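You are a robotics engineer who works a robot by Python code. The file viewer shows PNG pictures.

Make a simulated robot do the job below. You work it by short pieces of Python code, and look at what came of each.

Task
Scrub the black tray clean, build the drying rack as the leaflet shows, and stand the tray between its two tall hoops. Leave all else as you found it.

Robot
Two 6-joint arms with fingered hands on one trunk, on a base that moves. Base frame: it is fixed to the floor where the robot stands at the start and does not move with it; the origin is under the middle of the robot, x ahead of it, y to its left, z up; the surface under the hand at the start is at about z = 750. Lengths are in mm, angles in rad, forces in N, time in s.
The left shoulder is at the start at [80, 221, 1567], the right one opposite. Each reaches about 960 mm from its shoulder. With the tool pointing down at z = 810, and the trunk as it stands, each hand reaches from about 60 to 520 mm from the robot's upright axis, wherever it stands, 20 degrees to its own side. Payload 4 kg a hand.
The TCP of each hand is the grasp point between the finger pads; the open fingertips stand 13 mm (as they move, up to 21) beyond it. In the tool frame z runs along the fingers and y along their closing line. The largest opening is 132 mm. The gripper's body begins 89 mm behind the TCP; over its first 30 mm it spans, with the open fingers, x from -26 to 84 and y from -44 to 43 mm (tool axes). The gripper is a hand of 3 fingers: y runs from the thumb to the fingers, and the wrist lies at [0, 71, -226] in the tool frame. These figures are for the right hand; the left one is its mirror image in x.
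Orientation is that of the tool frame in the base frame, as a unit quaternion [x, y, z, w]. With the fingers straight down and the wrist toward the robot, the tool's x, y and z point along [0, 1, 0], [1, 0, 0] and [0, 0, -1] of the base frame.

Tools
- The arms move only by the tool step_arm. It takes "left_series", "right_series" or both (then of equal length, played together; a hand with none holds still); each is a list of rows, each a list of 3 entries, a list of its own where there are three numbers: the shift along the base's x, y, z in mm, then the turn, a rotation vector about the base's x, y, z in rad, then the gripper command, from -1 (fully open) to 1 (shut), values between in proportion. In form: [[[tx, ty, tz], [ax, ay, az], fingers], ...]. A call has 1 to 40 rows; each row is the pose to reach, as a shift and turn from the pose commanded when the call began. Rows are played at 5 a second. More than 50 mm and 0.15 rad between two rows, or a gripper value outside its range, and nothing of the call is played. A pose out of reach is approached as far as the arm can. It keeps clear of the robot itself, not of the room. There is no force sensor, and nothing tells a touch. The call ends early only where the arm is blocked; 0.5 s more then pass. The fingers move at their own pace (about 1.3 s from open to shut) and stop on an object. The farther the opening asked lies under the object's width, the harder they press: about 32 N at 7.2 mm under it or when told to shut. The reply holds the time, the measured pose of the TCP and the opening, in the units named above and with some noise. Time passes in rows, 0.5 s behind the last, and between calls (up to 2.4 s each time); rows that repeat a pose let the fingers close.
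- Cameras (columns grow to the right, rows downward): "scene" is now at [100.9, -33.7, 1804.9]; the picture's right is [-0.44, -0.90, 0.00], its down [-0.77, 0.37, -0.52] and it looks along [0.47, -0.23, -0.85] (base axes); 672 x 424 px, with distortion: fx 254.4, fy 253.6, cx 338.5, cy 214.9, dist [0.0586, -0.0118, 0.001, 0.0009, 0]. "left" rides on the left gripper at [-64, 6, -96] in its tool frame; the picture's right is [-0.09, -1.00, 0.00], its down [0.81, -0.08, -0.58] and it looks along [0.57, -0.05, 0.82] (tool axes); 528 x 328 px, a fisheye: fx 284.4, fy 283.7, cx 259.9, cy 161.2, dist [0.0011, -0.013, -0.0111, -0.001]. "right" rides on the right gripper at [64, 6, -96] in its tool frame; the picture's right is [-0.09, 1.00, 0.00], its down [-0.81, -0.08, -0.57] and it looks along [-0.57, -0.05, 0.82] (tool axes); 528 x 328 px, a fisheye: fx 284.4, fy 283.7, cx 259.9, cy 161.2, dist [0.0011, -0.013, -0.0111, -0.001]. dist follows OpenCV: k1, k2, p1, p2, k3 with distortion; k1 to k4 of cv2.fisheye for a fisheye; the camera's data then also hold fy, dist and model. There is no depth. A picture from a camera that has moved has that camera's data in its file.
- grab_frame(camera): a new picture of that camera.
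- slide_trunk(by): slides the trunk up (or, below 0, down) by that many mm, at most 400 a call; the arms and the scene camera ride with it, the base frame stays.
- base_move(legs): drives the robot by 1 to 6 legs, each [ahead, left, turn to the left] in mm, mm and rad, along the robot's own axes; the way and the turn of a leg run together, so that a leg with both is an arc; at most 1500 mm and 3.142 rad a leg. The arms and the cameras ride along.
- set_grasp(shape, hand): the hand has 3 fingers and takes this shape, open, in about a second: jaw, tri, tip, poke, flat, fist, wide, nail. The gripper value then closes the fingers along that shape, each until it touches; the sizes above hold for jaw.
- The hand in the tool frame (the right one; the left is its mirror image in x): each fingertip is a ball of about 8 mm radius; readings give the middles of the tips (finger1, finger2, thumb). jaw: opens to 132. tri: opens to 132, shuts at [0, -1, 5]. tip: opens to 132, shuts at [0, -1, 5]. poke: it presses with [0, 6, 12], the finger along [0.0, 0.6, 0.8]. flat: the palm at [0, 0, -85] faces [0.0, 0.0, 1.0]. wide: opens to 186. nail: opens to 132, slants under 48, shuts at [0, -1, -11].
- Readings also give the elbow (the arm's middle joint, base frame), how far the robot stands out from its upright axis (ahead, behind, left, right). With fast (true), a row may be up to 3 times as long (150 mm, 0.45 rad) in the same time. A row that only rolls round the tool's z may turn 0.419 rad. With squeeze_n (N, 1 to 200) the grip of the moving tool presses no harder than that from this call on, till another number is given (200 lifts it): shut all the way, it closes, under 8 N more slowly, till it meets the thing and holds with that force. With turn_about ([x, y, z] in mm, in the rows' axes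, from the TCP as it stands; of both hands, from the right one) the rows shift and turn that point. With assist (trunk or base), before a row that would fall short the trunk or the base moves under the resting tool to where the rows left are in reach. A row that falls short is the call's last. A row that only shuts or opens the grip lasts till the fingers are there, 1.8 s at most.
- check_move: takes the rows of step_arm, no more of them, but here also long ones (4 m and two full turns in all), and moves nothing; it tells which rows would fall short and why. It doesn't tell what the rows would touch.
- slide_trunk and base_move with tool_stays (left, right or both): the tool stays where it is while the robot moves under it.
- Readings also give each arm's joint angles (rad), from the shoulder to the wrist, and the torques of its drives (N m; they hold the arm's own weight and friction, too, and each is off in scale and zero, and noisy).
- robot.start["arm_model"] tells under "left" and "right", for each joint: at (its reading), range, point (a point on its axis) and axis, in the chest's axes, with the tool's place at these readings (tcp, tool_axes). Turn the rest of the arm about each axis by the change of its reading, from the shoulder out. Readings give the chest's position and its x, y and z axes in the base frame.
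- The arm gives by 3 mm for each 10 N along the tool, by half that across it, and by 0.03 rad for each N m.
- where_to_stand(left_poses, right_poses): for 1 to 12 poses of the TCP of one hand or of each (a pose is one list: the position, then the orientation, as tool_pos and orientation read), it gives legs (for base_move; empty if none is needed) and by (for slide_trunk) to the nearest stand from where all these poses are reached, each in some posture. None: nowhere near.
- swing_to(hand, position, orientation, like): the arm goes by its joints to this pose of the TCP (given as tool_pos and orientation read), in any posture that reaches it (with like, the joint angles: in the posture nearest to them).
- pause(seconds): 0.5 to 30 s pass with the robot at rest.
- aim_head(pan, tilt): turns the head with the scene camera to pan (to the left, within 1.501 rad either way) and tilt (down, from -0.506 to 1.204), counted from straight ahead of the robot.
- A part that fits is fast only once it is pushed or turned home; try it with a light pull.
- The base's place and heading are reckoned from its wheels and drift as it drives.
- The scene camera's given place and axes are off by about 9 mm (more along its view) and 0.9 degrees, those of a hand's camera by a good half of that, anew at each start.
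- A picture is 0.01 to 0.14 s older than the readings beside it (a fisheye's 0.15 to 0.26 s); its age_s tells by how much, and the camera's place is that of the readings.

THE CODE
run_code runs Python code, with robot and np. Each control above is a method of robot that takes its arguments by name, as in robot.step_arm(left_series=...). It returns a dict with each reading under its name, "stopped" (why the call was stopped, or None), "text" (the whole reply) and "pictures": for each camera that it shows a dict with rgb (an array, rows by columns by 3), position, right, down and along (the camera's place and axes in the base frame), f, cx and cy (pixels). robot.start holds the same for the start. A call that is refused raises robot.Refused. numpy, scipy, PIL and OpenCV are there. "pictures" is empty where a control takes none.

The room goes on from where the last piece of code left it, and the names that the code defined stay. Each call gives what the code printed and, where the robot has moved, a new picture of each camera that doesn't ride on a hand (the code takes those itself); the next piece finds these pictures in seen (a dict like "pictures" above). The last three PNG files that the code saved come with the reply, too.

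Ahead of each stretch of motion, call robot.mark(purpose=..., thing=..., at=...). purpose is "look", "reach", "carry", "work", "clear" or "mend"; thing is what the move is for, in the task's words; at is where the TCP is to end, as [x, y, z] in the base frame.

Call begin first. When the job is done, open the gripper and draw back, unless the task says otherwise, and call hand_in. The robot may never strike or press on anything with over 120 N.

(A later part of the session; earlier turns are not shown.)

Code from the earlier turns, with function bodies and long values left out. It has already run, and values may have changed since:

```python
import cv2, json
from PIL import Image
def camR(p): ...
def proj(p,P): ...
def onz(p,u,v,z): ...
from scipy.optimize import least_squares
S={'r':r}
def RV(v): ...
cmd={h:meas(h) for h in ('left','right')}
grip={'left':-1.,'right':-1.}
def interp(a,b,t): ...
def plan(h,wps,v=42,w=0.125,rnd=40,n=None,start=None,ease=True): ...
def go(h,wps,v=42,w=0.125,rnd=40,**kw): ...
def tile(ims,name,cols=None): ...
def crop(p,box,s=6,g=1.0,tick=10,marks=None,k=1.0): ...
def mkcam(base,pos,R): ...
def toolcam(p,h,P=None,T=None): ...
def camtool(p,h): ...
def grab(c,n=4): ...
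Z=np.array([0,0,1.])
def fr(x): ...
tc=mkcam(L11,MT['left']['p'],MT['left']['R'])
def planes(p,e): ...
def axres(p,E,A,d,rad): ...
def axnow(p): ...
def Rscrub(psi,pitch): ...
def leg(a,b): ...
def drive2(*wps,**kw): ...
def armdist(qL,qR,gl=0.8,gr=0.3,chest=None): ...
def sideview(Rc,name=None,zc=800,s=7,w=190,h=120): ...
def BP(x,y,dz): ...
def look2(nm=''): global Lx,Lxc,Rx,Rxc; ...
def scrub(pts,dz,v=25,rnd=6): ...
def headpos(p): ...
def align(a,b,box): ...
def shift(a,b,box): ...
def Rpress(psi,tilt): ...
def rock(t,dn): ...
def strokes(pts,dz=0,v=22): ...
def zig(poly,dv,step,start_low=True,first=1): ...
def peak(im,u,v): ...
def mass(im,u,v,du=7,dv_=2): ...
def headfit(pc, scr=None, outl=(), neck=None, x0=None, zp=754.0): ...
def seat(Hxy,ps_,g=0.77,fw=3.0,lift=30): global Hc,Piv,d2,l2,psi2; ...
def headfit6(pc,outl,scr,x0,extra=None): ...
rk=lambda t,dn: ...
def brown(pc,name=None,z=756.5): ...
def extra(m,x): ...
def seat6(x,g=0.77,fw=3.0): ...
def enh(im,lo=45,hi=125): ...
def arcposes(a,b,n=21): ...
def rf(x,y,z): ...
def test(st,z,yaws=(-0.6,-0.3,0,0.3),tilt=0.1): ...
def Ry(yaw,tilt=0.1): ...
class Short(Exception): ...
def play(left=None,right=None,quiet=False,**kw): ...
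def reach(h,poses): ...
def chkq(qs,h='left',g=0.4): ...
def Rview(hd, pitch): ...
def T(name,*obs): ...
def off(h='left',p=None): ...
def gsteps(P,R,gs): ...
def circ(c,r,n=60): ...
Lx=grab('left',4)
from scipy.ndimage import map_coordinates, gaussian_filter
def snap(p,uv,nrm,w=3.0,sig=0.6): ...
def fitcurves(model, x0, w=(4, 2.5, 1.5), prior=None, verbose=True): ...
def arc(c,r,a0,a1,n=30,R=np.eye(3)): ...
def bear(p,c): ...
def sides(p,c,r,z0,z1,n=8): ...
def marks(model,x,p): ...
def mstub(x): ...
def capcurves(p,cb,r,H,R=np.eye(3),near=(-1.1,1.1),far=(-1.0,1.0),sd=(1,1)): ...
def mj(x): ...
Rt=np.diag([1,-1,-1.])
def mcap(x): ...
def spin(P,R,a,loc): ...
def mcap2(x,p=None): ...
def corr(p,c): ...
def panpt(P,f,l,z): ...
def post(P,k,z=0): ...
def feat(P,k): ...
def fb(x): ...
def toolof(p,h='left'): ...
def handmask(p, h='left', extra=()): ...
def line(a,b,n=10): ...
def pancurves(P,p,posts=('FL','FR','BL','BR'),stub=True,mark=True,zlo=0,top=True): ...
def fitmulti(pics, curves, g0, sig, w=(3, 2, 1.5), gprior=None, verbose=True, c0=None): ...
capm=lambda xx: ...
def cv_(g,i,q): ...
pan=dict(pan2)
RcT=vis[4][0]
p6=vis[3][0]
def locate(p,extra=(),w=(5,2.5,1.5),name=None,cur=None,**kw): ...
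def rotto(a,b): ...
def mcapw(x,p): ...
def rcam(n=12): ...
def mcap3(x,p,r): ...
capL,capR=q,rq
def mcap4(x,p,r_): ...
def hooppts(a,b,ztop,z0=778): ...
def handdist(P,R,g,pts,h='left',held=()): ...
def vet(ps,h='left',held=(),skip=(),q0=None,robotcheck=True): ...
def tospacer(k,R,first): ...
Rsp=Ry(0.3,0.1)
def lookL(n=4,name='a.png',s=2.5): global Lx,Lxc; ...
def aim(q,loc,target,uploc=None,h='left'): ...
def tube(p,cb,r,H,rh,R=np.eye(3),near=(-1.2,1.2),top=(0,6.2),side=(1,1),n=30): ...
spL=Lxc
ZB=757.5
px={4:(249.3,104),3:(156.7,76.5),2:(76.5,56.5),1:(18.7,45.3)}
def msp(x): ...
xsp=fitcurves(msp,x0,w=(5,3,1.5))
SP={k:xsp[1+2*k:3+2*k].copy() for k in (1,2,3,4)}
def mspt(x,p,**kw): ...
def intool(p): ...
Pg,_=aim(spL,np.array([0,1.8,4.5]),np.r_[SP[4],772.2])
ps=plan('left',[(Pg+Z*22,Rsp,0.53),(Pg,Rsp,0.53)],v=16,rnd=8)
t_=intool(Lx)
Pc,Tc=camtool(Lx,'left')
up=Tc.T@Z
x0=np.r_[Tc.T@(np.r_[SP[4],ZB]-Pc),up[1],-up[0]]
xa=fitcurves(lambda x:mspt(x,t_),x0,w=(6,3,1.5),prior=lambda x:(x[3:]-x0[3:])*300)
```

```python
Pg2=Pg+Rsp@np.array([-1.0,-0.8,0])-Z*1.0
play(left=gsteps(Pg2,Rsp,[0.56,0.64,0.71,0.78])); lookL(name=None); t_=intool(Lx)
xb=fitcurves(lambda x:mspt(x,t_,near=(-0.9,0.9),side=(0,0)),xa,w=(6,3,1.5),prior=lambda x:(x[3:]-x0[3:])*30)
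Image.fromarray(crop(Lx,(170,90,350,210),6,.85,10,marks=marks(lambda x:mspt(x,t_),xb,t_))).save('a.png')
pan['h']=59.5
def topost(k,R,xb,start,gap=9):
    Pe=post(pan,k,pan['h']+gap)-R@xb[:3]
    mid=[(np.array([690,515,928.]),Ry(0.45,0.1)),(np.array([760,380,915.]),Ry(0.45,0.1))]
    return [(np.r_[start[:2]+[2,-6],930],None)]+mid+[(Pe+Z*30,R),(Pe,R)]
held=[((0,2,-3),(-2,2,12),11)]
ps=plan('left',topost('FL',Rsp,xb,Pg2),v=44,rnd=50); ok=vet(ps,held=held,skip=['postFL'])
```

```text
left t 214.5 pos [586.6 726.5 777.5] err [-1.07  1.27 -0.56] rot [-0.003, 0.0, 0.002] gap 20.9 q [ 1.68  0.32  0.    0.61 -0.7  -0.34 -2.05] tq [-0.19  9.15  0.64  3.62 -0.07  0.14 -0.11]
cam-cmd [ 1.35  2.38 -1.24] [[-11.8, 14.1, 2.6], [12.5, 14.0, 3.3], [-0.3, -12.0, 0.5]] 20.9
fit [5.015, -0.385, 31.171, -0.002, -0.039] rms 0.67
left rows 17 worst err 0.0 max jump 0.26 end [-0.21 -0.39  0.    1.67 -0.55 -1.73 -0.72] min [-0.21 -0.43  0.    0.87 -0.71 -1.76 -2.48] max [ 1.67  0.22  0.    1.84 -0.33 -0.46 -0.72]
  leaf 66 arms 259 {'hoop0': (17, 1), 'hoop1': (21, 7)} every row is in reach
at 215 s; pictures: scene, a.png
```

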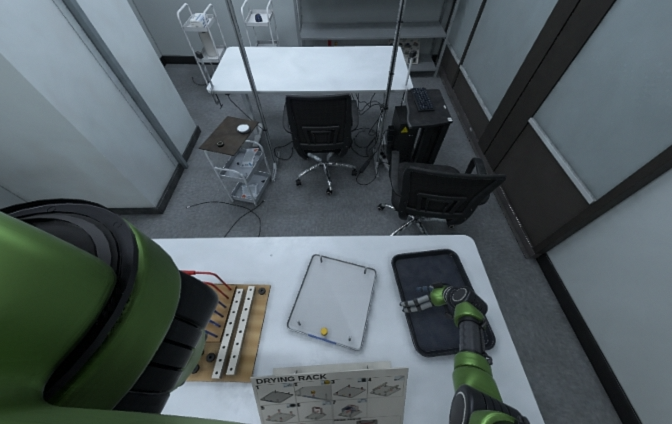

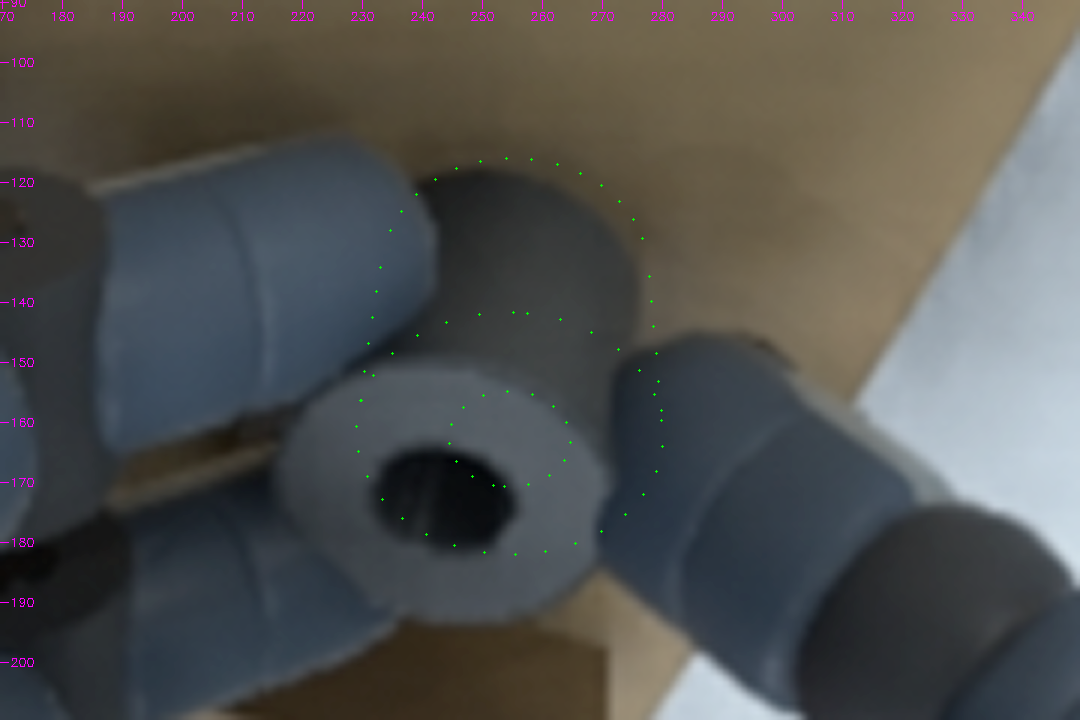

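```python
def darkblob(p,uv,rad=22):
    im=gaussian_filter(p['rgb'].astype(float).sum(2),3.0); u,v=int(uv[0]),int(uv[1]); sub=im[v-rad:v+rad,u-rad:u+rad]
    ring=gaussian_filter(p['rgb'].astype(float).sum(2),9)[v-rad:v+rad,u-rad:u+rad]; d=ring-sub
    from scipy.ndimage import label
    i=np.unravel_index(d.argmax(),d.shape); lab,_=label(d>d.max()*0.35); w=(lab==lab[i])*d; yy,xx=np.mgrid[:2*rad,:2*rad]
    return np.array([(w*xx).sum()/w.sum()+u-rad,(w*yy).sum()/w.sum()+v-rad])
def escore(model,x):
    s=[]
    for p,C in model(x):
        uv=proj(p,C); t=np.gradient(uv,axis=0); t/=np.linalg.norm(t,axis=1)[:,None]+1e-9; n=np.c_[t[:,1],-t[:,0]]; im=gaussian_filter(p['rgb'].astype(float),(0.7,0.7,0))
        a=np.array([map_coordinates(im[...,c],[(uv+n*.7)[:,1],(uv+n*.7)[:,0]],order=1)-map_coordinates(im[...,c],[(uv-n*.7)[:,1],(uv-n*.7)[:,0]],order=1) for c in range(3)])
        s+=list(np.minimum(np.linalg.norm(a,axis=0),14))
    return np.mean(s)
def fittube(p,r,H,rh,ztop,up0,zs=2.5,uv0=(250,168),name=None,near=(-0.9,0.35),side=(0,0),top=(0,6.2),rad=22):
    t_=intool(p); uv=darkblob(p,uv0,rad); c=onz(t_,*uv,ztop); best=None
    mod=lambda x:tube(t_,x[:3],r,H,rh,RV([x[3],x[4],0])@Rt,near=near,side=side,top=top)
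    for a in (-0.1,0,0.1):
        for b in (-0.1,0,0.1):
            ax,ay=up0[1]+a,-up0[0]+b; u=RV([ax,ay,0])@np.array([0,0,-1.])
            x=fitcurves(mod,np.r_[c-u*H,ax,ay],w=(3,1.5),prior=lambda x:[((x[:3]+RV([x[3],x[4],0])@np.array([0,0,-H]))[2]-ztop)/zs*1.0,(x[3]-up0[1])*3,(x[4]+up0[0])*3],verbose=False)
            s=escore(mod,x)
            if best is None or s>best[0]: best=(s,x)
    x=best[1]; print('held',np.round(x,3).tolist(),'score',round(best[0],1))
    im=crop(p,(180,85,330,215),6,.8,10,marks=marks(mod,x,t_))
    if name: Image.fromarray(im).save(name)
    return x,im
def upof(x): return RV([x[3],x[4],0])@np.array([0,0,-1.])
xb,im=fittube(Lx,11,22.2,4.36,-3.5,up,name='a.png')
```

```text
held [-0.723, 1.486, 18.008, 0.109, -0.119] score 12.1
at 215 s; pictures: a.png
```

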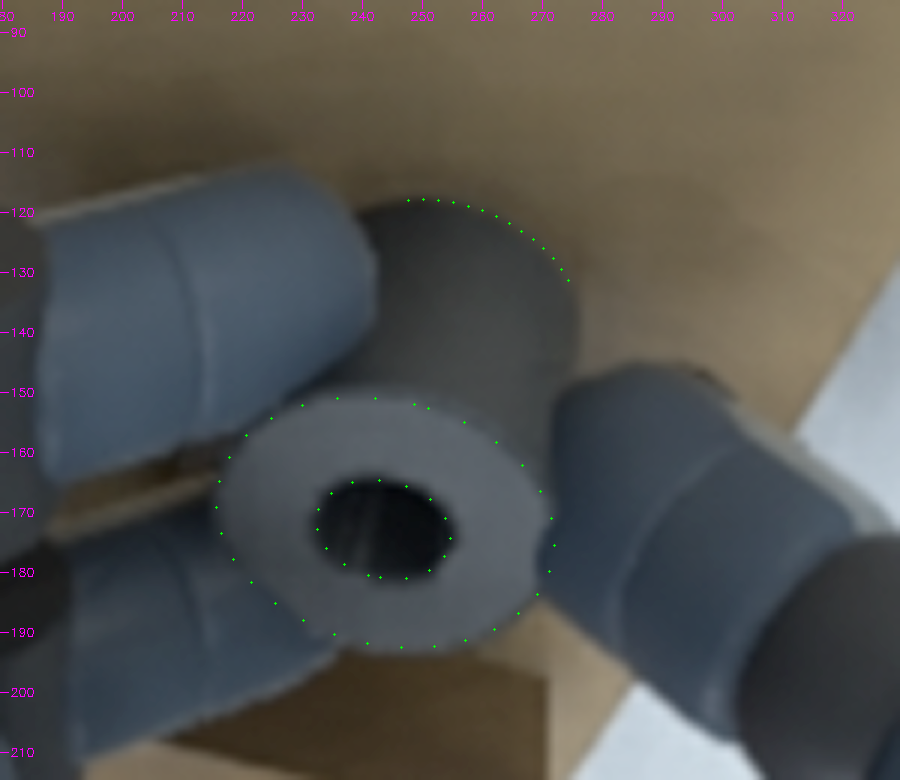

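```python
def level(R,x): return rotto(R@upof(x),Z)@R
Rl=level(Rsp,xb)
ps=plan('left',topost('FL',Rl,xb,Pg2),v=44,rnd=50); ps=plan('left',[(Pg2+Z*12,None)],ease=False)+ps[0:] if False else ps
if vet(ps,held=held,skip=['postFL']):
    robot.mark(purpose='carry',thing='spacer onto the front left post',at=(ps[-1][0]-Z*60).round().tolist())
    play(left=ps); lookL(); rq=rcam()
    xh,im=fittube(Lx,11,22.2,4.36,-3.5,upof(xb))
    tile([im,crop(rq,(410,55,480,125),11,.7,10)],'b.png')
```

```text
left rows 17 worst err 0.0 max jump 0.26 end [-0.09 -0.43  0.    1.67 -0.52 -1.56 -0.77] min [-0.09 -0.45  0.    0.87 -0.71 -1.61 -2.48] max [ 1.67  0.22  0.    1.84 -0.33 -0.46 -0.77]
  leaf 71 arms 259 {'hoop0': (17, 1), 'hoop1': (21, 7)} every row is in reach
left t 218.6 pos [713.4 240.  842.8] err [ 0.37  1.06 -1.81] rot [0.001, 0.0, 0.003] gap 17.4 q [-0.07 -0.43  0.    1.66 -0.53 -1.54 -0.78] tq [ 0.22 -0.06  0.6   4.4  -0.36 -0.09 -0.08]
cam-cmd [ 1.95  1.85 -2.66] [[-12.3, 13.6, 4.4], [12.5, 13.2, 3.7], [0.0, -13.1, 2.3]] 17.4
held [0.36, 0.843, 19.488, 0.105, -0.077] score 13.1
at 219 s; pictures: scene, a.png, b.png
```

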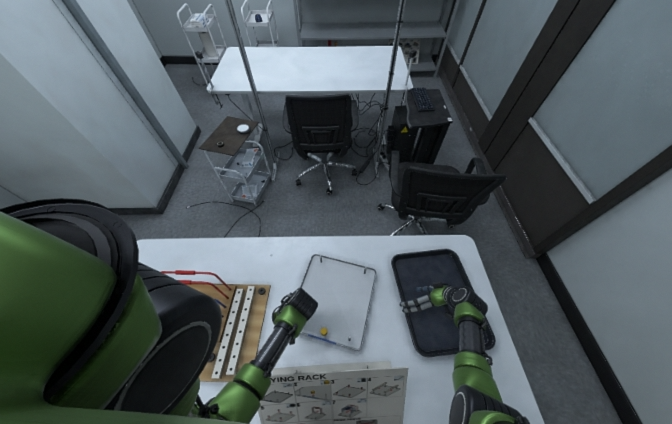

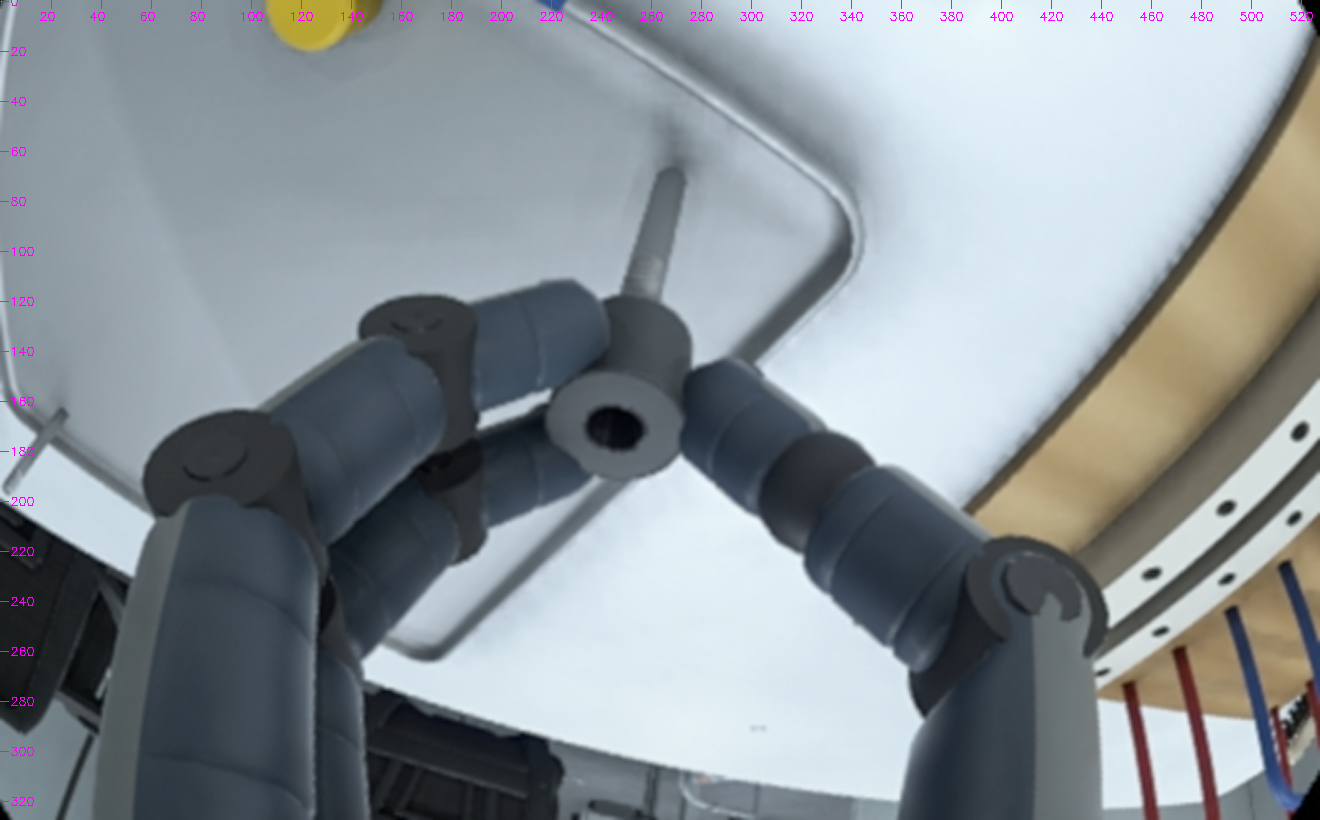

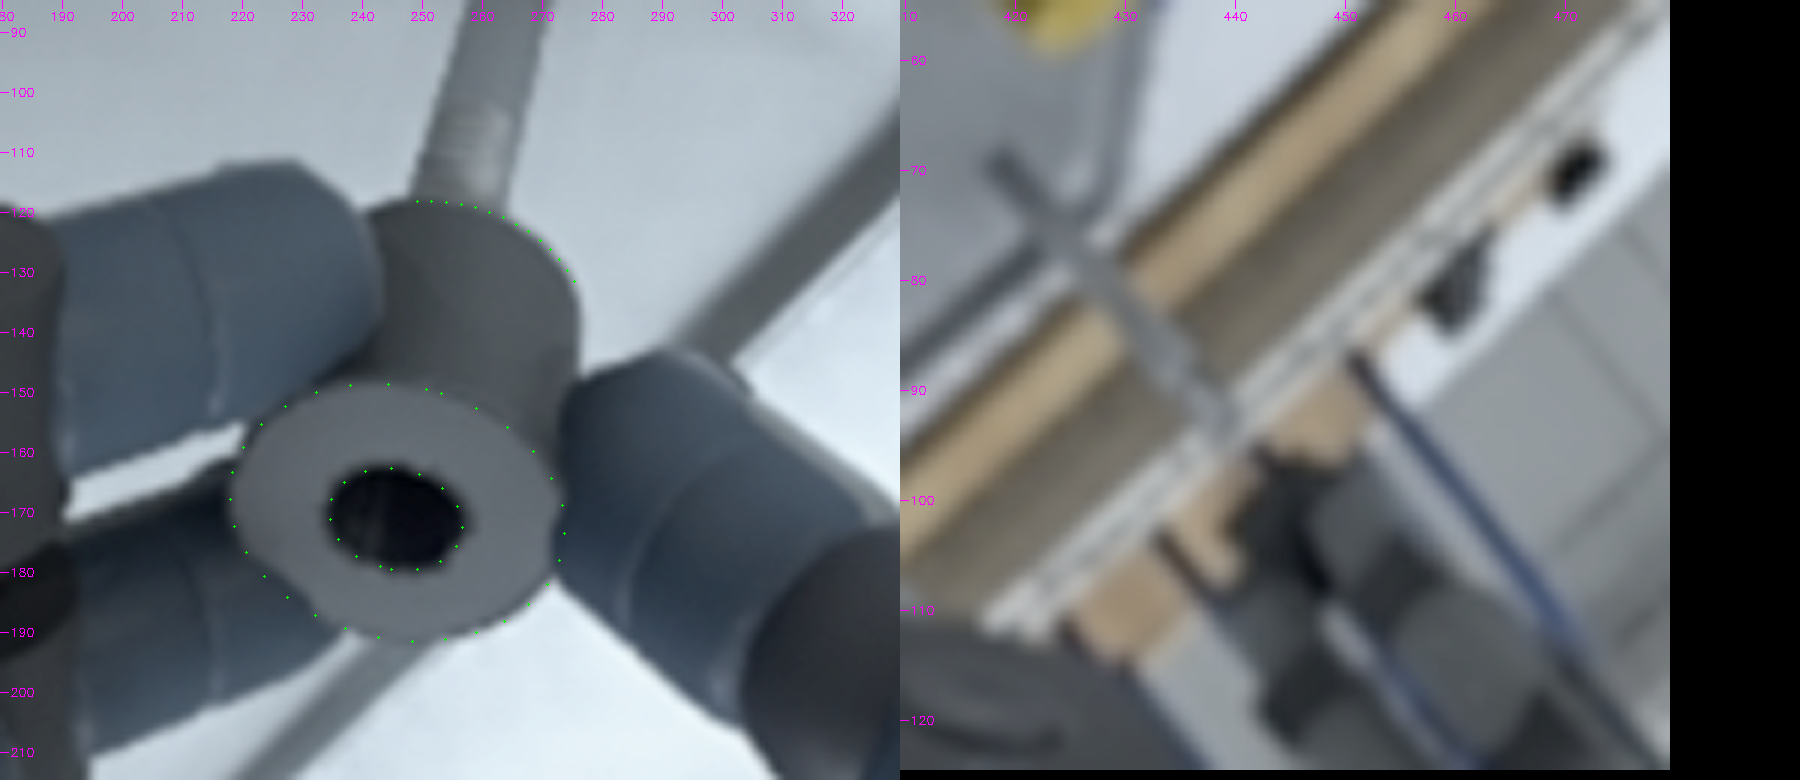

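```python
def ringz(p,k,z0,r=4.0,far=False):
    c=post(pan,k); b=bear(p,c)+(np.pi if far else 0)
    return fitcurves(lambda x:[(p,arc(c+Z*x[0],r,b-1.1,b+1.1,10))],[z0],w=(4,2,1.5))[0]
ringz(capL,'FR',45); ringz(p6,'FR',45); ringz(capL,'FR',59,3.7,True)
pan['zt']=44.5
def cur1(q,posts=('FL','FR','BL','BR'),zlo=0,thread=()):
    o=pancurves(pan,q,posts=posts,stub=False,top=False,zlo=zlo)
    for k in thread: c=post(pan,k); b=bear(q,c); o.append(arc(c+Z*pan['zt'],4.0,b-1.0,b+1.0,8)); o+=sides(q,c,4.0,c[2]+46,c[2]+57,5)
    c=panpt(pan,0,0,0.3); b=bear(q,c); o+=[arc(c,12.55,b-1.1,b+1.1,12),arc(c+Z*17.5,12.55,b+1.7,b+2*np.pi-1.7,16)]
    return o
spm=lambda x:[(x[:3]+upof(x)*4,x[:3]+upof(x)*20,12,12)]
q=locate(Lxc,spm(xh),w=(6,3,1.5),cur=lambda q:cur1(q,thread=['FL']))
P_,T_t=toolof(q); tp=post(pan,'FL',pan['h']); B=P_+T_t@xh[:3]; print('bottom - post top',B-tp,'up',T_t@upof(xh))
mk=[u for C in cur1(q,thread=['FL']) for u in proj(q,C)]
mr=[u for _,C in tube(rq,B,11,22.2,0,T_t@RV([xh[3],xh[4],0])@Rt,top=None) for u in proj(rq,C)]+[u for C in pancurves(pan,rq,posts=['FL'],stub=False,mark=False) for u in proj(rq,C)]
tile([crop(q,(0,0,330,210),3.2,.85,20,marks=mk),crop(rq,(410,60,470,125),12,.6,10,marks=mr)],'b.png')
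```

```text
fit [45.963] rms 0.49
fit [45.888] rms 0.44
fit [58.178] rms 0.42
rms 0.66 n [93]
pose correction [ 0.47 -0.17  1.21] [-0.   -0.01  0.  ]
bottom - post top [4.   2.04 6.49] up [-0.05 -0.    1.  ]
at 219 s; pictures: none, as the robot has not moved
```

```python
def tile(ims,name,cols=None):
    cols=cols or len(ims); rows=[]
    for i in range(0,len(ims),cols):
        r=ims[i:i+cols]; H=max(a.shape[0] for a in r); rows.append(np.hstack([np.pad(a,((0,H-a.shape[0]),(0,4),(0,0))) for a in r]))
    W=max(a.shape[1] for a in rows); o=np.vstack([np.pad(a,((0,4),(0,W-a.shape[1]),(0,0))) for a in rows]); k=min(1,1980/max(o.shape[:2]))
    if k<1: o=cv2.resize(o,None,fx=k,fy=k,interpolation=cv2.INTER_AREA)
    Image.fromarray(o).save(name)
pan['zt']=45.9; pan['h']=58.5
q=locate(Lxc,spm(xh),w=(6,3,1.5),cur=lambda q:cur1(q,thread=['FL']))
P_,T_t=toolof(q); tp=post(pan,'FL',pan['h']); B=P_+T_t@xh[:3]; print('bottom - post top',B-tp,'up',T_t@upof(xh))
mk=[u for C in cur1(q,thread=['FL']) for u in proj(q,C)]
mr=[u for _,C in tube(rq,B,11,22.2,0,T_t@RV([xh[3],xh[4],0])@Rt,top=None) for u in proj(rq,C)]+[u for C in pancurves(pan,rq,posts=['FL'],stub=False,mark=False) for u in proj(rq,C)]
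tile([crop(q,(0,0,330,210),3.5,.85,20,marks=mk),crop(rq,(410,60,470,125),12,.6,10,marks=mr)],'b.png')
```

```text
rms 0.56 n [94]
pose correction [ 0.57 -0.25  1.4 ] [-0.   -0.01 -0.  ]
bottom - post top [4.06 2.01 7.66] up [-0.04 -0.    1.  ]
at 219 s; pictures: b.png
```

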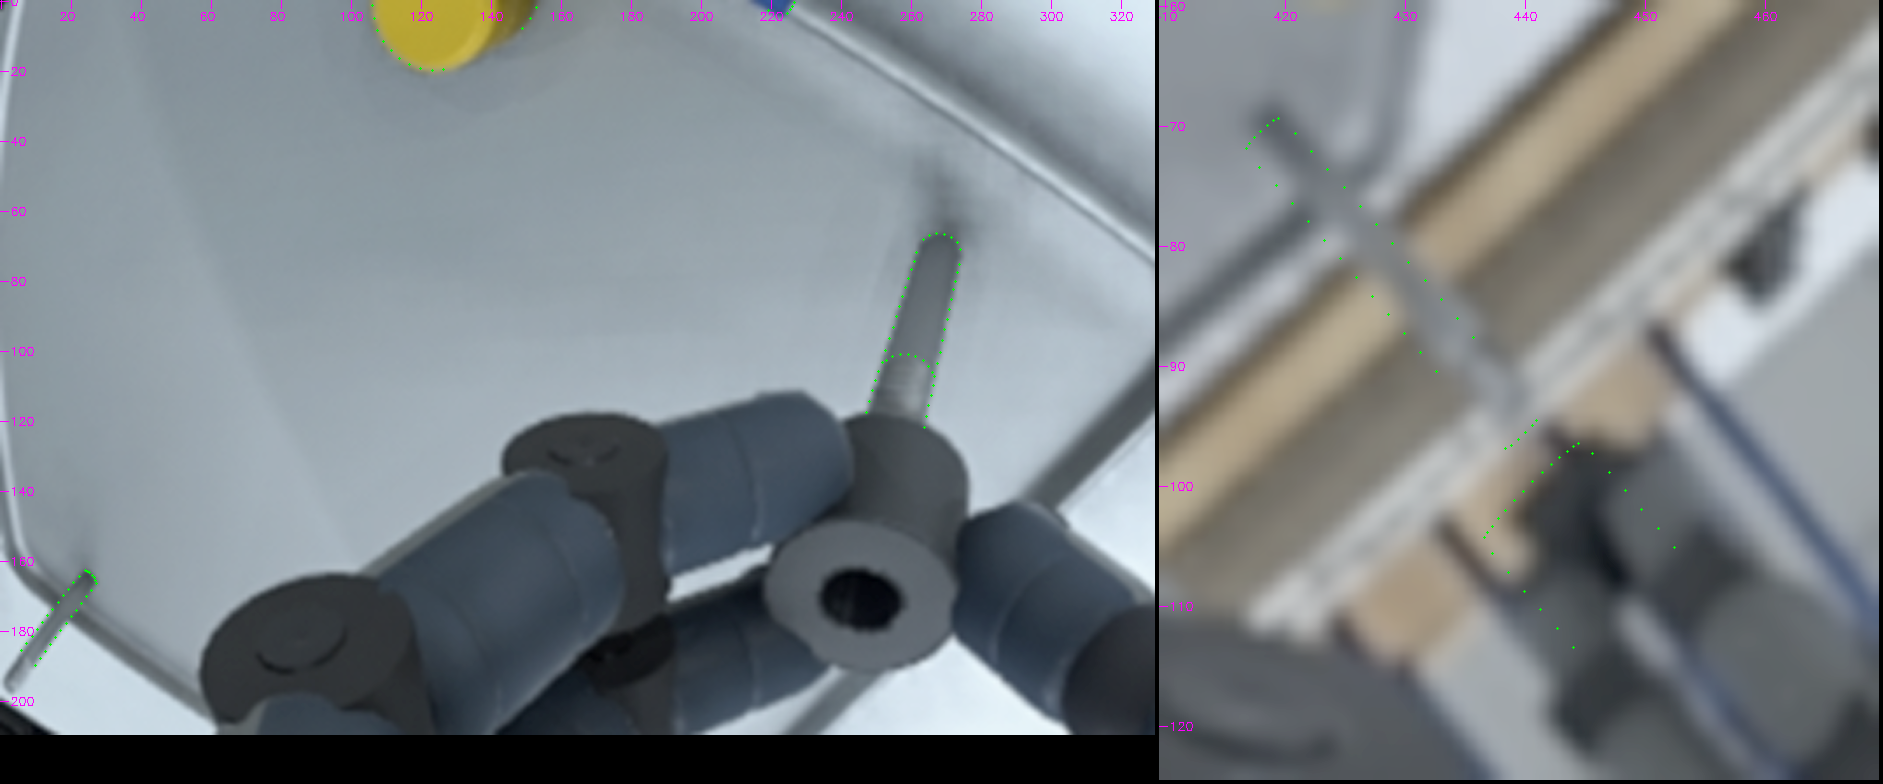

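```python
def shifted(p,d): q=dict(p); q['cx']=p['cx']+d[0]; q['cy']=p['cy']+d[1]; return q
RO={}
for k in ('FL','FR','BL','BR'):
    c=post(pan,k); b=bear(RcT,c)
    RO[k]=fitcurves(lambda x:[(shifted(RcT,x),C) for C in sides(RcT,c,4,c[2]+3,c[2]+55,20)+[arc(c,4,b-1,b+1,5),arc(c+Z*58.5,3.7,b+2.1,b+4.2,5)]],[0.3,-0.3],w=(1.8,1.3,1.0)) if False else None
def fitshift(p,Cs,w=(2,1.5,1.2),d0=(0,0)):
    d=np.array(d0,float)
    for ww in w:
        A=[];bb=[]
        for C in Cs:
            uv=proj(p,C)+d; t=np.gradient(uv,axis=0); t/=np.linalg.norm(t,axis=1)[:,None]; n=np.c_[t[:,1],-t[:,0]]; e,g=snap(p,uv,n,ww); g=np.clip((g-1)/5,0,1)
            A.append(n*g[:,None]); bb.append(((e-uv)*n).sum(1)*g)
        A=np.vstack(A); bb=np.concatenate(bb); d=d+least_squares(lambda x:np.r_[A@x-bb,0.3*x],[0,0],loss='soft_l1',f_scale=0.3).x
    return d
for k in RO:
    c=post(pan,k); b=bear(RcT,c); RO[k]=fitshift(RcT,sides(RcT,c,4,c[2]+3,c[2]+55,20)+[arc(c,4,b-1,b+1,8),arc(c+Z*58.5,3.7,b+2.1,b+4.2,8)],d0=(0.7,-1.2) if k=='FL' else (0,0))
print(RO)
def align_post(k,x0,ztop,r=11,H=22.2,rh=4.36,zlo=0,cur=None,name='b.png',fit=None):
    global rq,q,xh
    lookL(name=None); rq=shifted(rcam(),RO[k]); xh,im=fit(Lx) if fit else fittube(Lx,r,H,rh,ztop,upof(x0))
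    cu=cur or (lambda q:cur1(q,thread=[k],zlo=zlo))
    q=locate(Lxc,[(xh[:3]+upof(xh)*3,xh[:3]+upof(xh)*(H-2),r+1,r+1)],w=(6,3,1.5),cur=cu)
    P_,T_t=toolof(q); tp=post(pan,k,pan['h']); B=P_+T_t@xh[:3]; print('bottom - post top',B-tp,'up',T_t@upof(xh))
    mk=[u for C in cu(q) for u in proj(q,C)]+marks(lambda x:tube(intool(Lx),x[:3],r,H,rh,RV([x[3],x[4],0])@Rt,side=(0,0)),xh,None)
    mr=[u for _,C in tube(rq,B,r,H,0,T_t@RV([xh[3],xh[4],0])@Rt,top=None) for u in proj(rq,C)]+[u for C in pancurves(pan,rq,posts=[k],stub=False,mark=False) for u in proj(rq,C)]
    u,v=proj(rq,tp)[0]
    tile([crop(q,(0,0,528,328),2,.85,20,marks=mk),crop(rq,(u-28,v-28,u+28,v+28),12,.6,10,marks=mr),im],name,2)
    return B-tp
P1,R1=aim(q,xh[:3],tp+Z*3+np.array([0.3,0,0]),upof(xh)); print(P1-cmd['left'][0])
robot.mark(purpose='carry',thing='spacer onto the front left post',at=P1.round().tolist())
go('left',[(P1+Z*2.5,R1),(P1,R1)],v=4,rnd=1.5,w=0.05)
d=align_post('FL',xh,-2.5)
```

```text
{'FL': array([0.77, 0.75]), 'FR': array([-0.39, -0.41]), 'BL': array([-0.27, -0.65]), 'BR': array([-0.  , -0.05])}
[-2.9  -1.93 -4.53]
left t 219.6 pos [709.8 238.2 838.1] err [-0.33  1.19 -1.97] rot [-0.001, -0.005, 0.003] gap 17.9 q [-0.07 -0.41  0.    1.64 -0.51 -1.56 -0.8 ] tq [ 0.22  0.33  0.61  4.29 -0.42 -0.13 -0.09]
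cam-cmd [ 1.02  2.1  -1.49] [[-12.3, 13.6, 4.4], [12.5, 13.2, 3.7], [0.5, -14.0, 1.4]] 17.9
held [0.122, -0.156, 19.495, 0.126, -0.08] score 13.9
rms 0.58 n [87]
pose correction [ 0.92 -0.73  1.16] [-0.01 -0.01  0.  ]
bottom - post top [-0.58  0.33  3.82] up [ 0.   -0.02  1.  ]
at 220 s; pictures: scene, b.png
```

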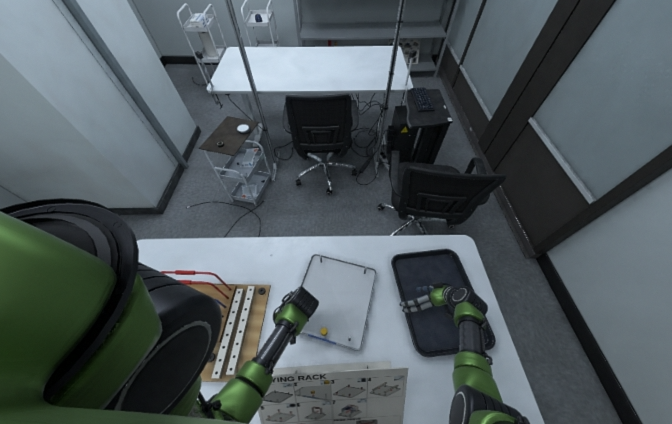

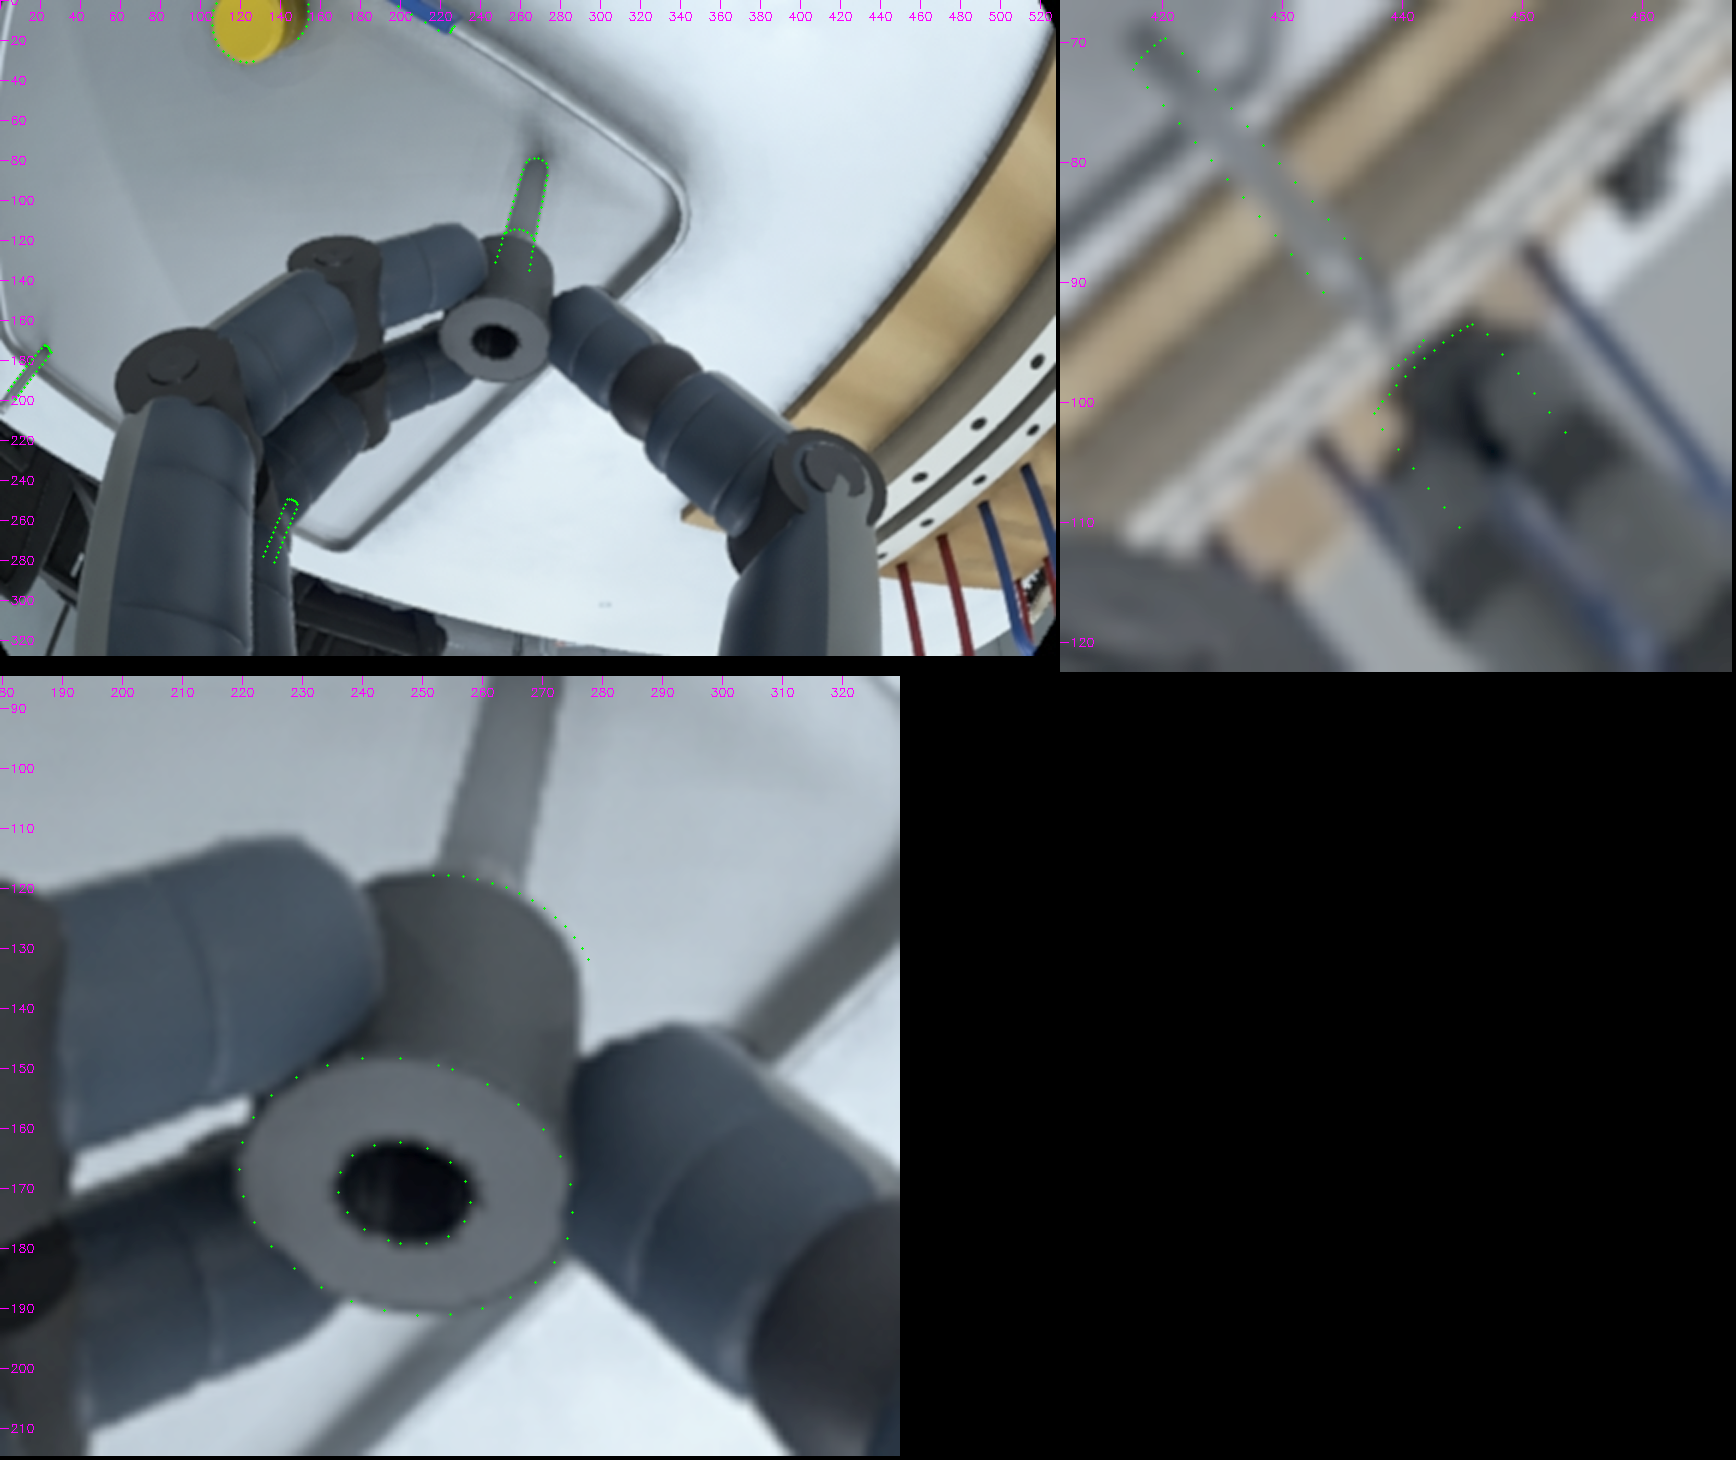

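```python
P2=P1+np.array([0.5,0.1,0])
robot.mark(purpose='work',thing='spacer onto the front left post',at=(P2-Z*48).round().tolist())
play(left=[(P2-Z*d_,R1,grip['left']) for d_ in (1.5,3.5,5.5,8,11)])
xprev=xh; d=align_post('FL',xh,-2.5)
```

```text
left t 221.1 pos [709.5 239.  830.9] err [-1.13  1.89  1.83] rot [-0.0, -0.007, 0.005] gap 19.6 q [-0.07 -0.4   0.    1.61 -0.51 -1.54 -0.8 ] tq [ 0.12 -0.86  0.54  2.07 -0.44  0.25  0.05]
cam-cmd [1.21 1.05 2.02] [[-12.2, 14.7, 3.7], [12.5, 13.2, 3.7], [0.8, -11.1, 0.8]] 19.6
held [1.091, 0.947, 17.064, 0.173, -0.021] score 13.6
rms 0.53 n [86]
pose correction [-0.05 -0.11  1.4 ] [-0.01 -0.   -0.  ]
bottom - post top [-0.2  -0.66 -1.11] up [-0.04 -0.08  1.  ]
at 221 s; pictures: scene, b.png
```

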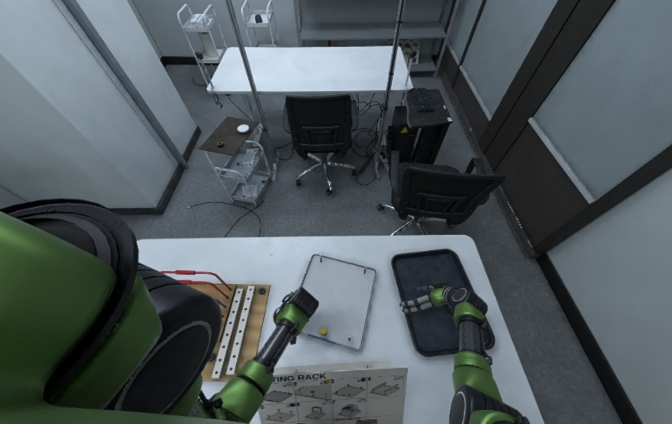

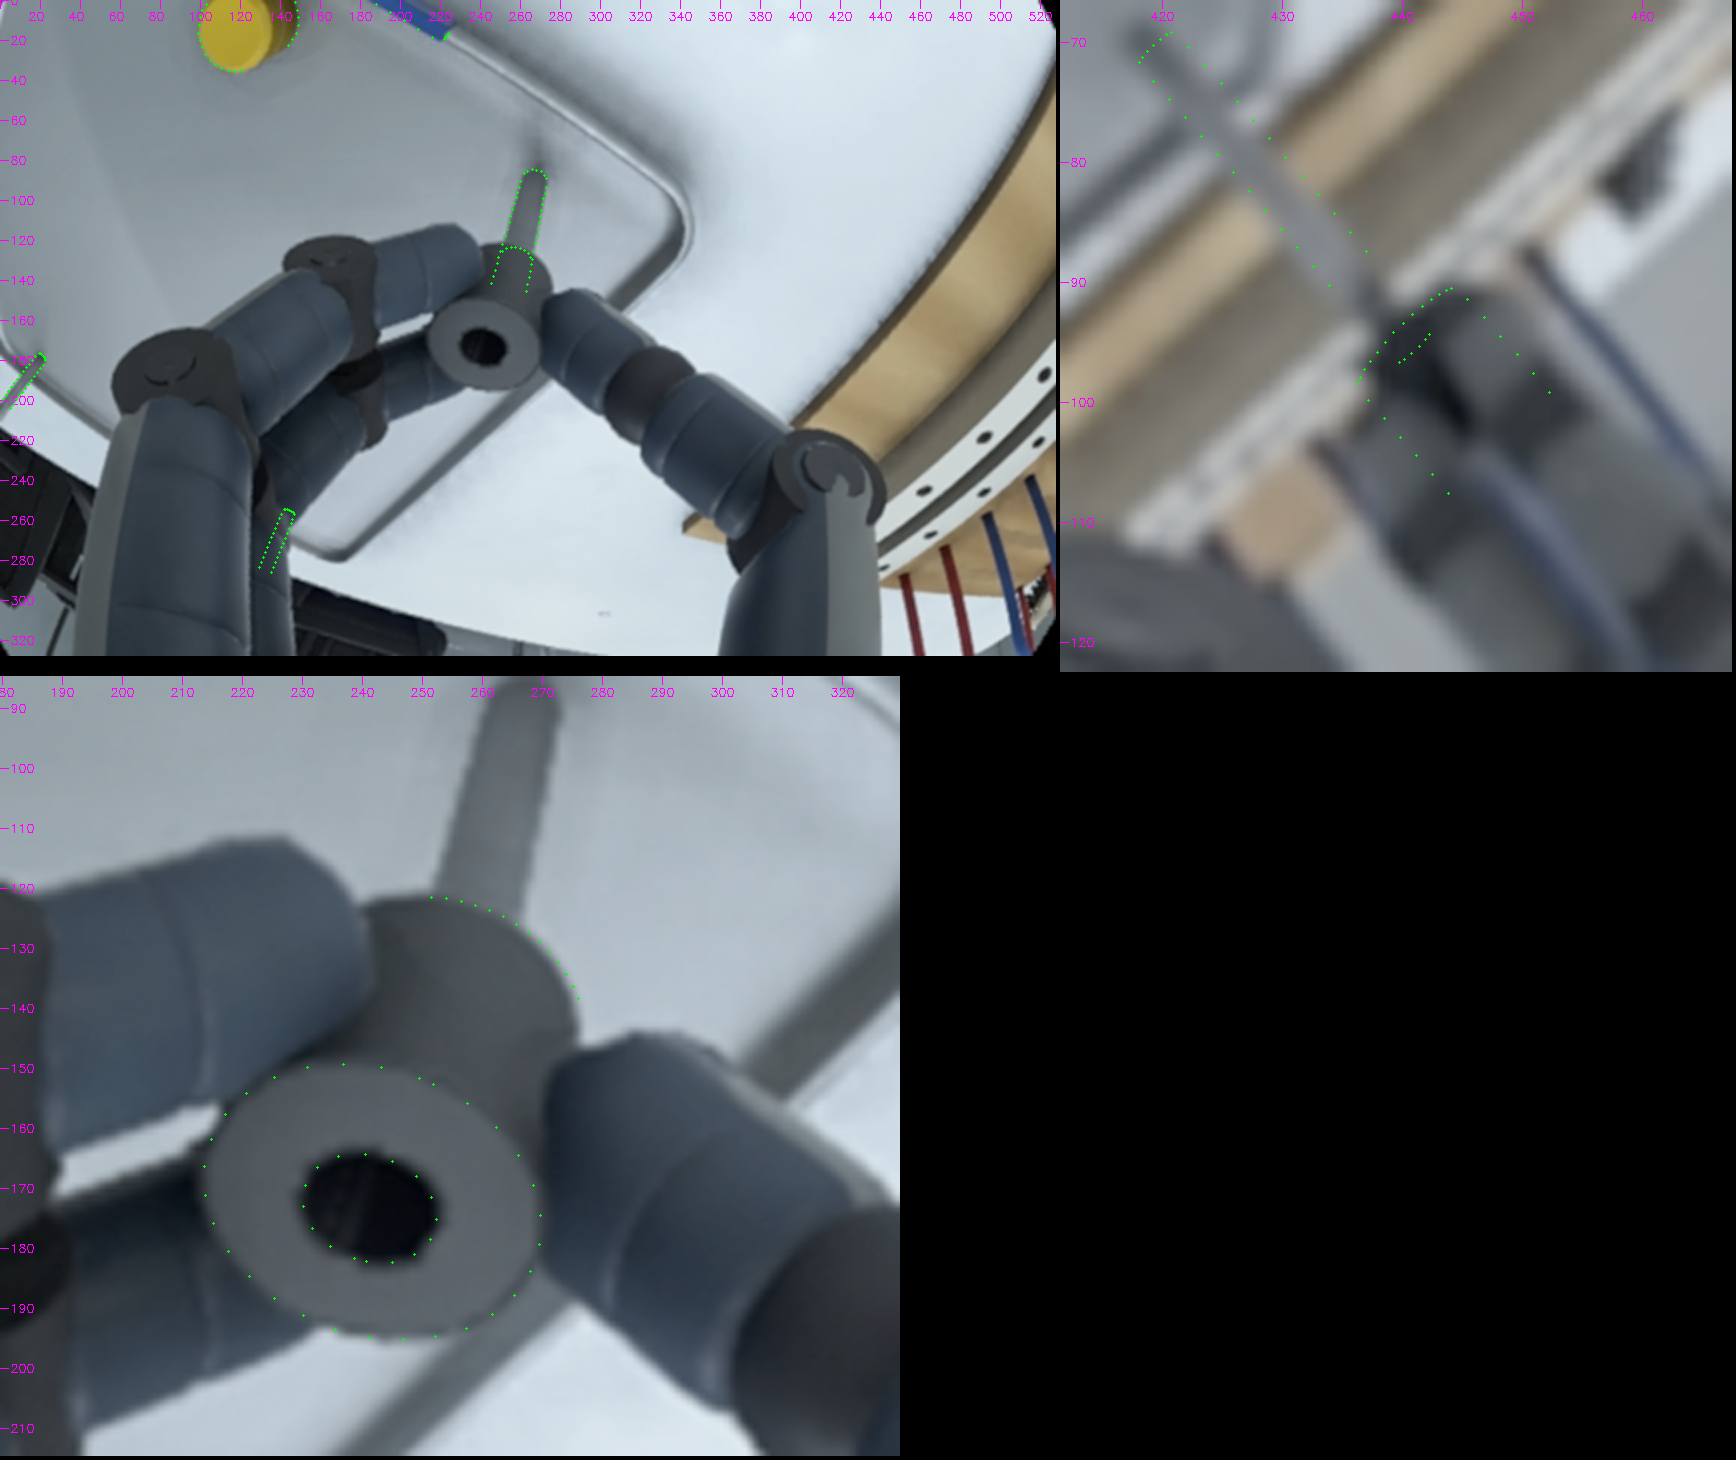

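```python
P_,T_t=toolof(q); B=P_+T_t@xh[:3]
P3,R3=aim(q,xh[:3],np.r_[tp[:2]+[0.3,0.4],B[2]],upof(xh)); print(P3-cmd['left'][0])
c0=cmd['left']; g_=grip['left']
ps=[(c0[0]+Z*2,c0[1],g_),interp((c0[0]+Z*2,c0[1],g_),(P3+Z*2,R3,g_),0.5),(P3+Z*2,R3,g_),(P3+Z*0.5,R3,g_),(P3-Z*1.5,R3,g_)]
robot.mark(purpose='mend',thing='spacer onto the front left post',at=(P3-Z*40).round().tolist())
play(left=ps); d=align_post('FL',xh,-4)
```

```text
[ 1.15  2.38 -0.09]
left t 222.8 pos [710.8 241.5 827.1] err [-0.97  2.01 -0.38] rot [0.0, -0.007, 0.002] gap 17.8 q [ 0.05 -0.39  0.    1.6  -0.47 -1.49 -0.93] tq [-0.01  0.08  0.61  4.23 -0.74 -0.24 -0.03]
cam-cmd [ 1.78  1.11 -0.61] [[-12.1, 13.9, 4.2], [12.5, 13.2, 3.7], [0.3, -13.0, 1.3]] 17.8
held [0.888, 0.935, 18.59, 0.078, -0.029] score 14.0
rms 0.52 n [83]
pose correction [-0.06  0.68  0.64] [-0.01 -0.01 -0.  ]
bottom - post top [ 1.15  1.04 -7.15] up [-0.02  0.09  1.  ]
at 223 s; pictures: scene, b.png
```

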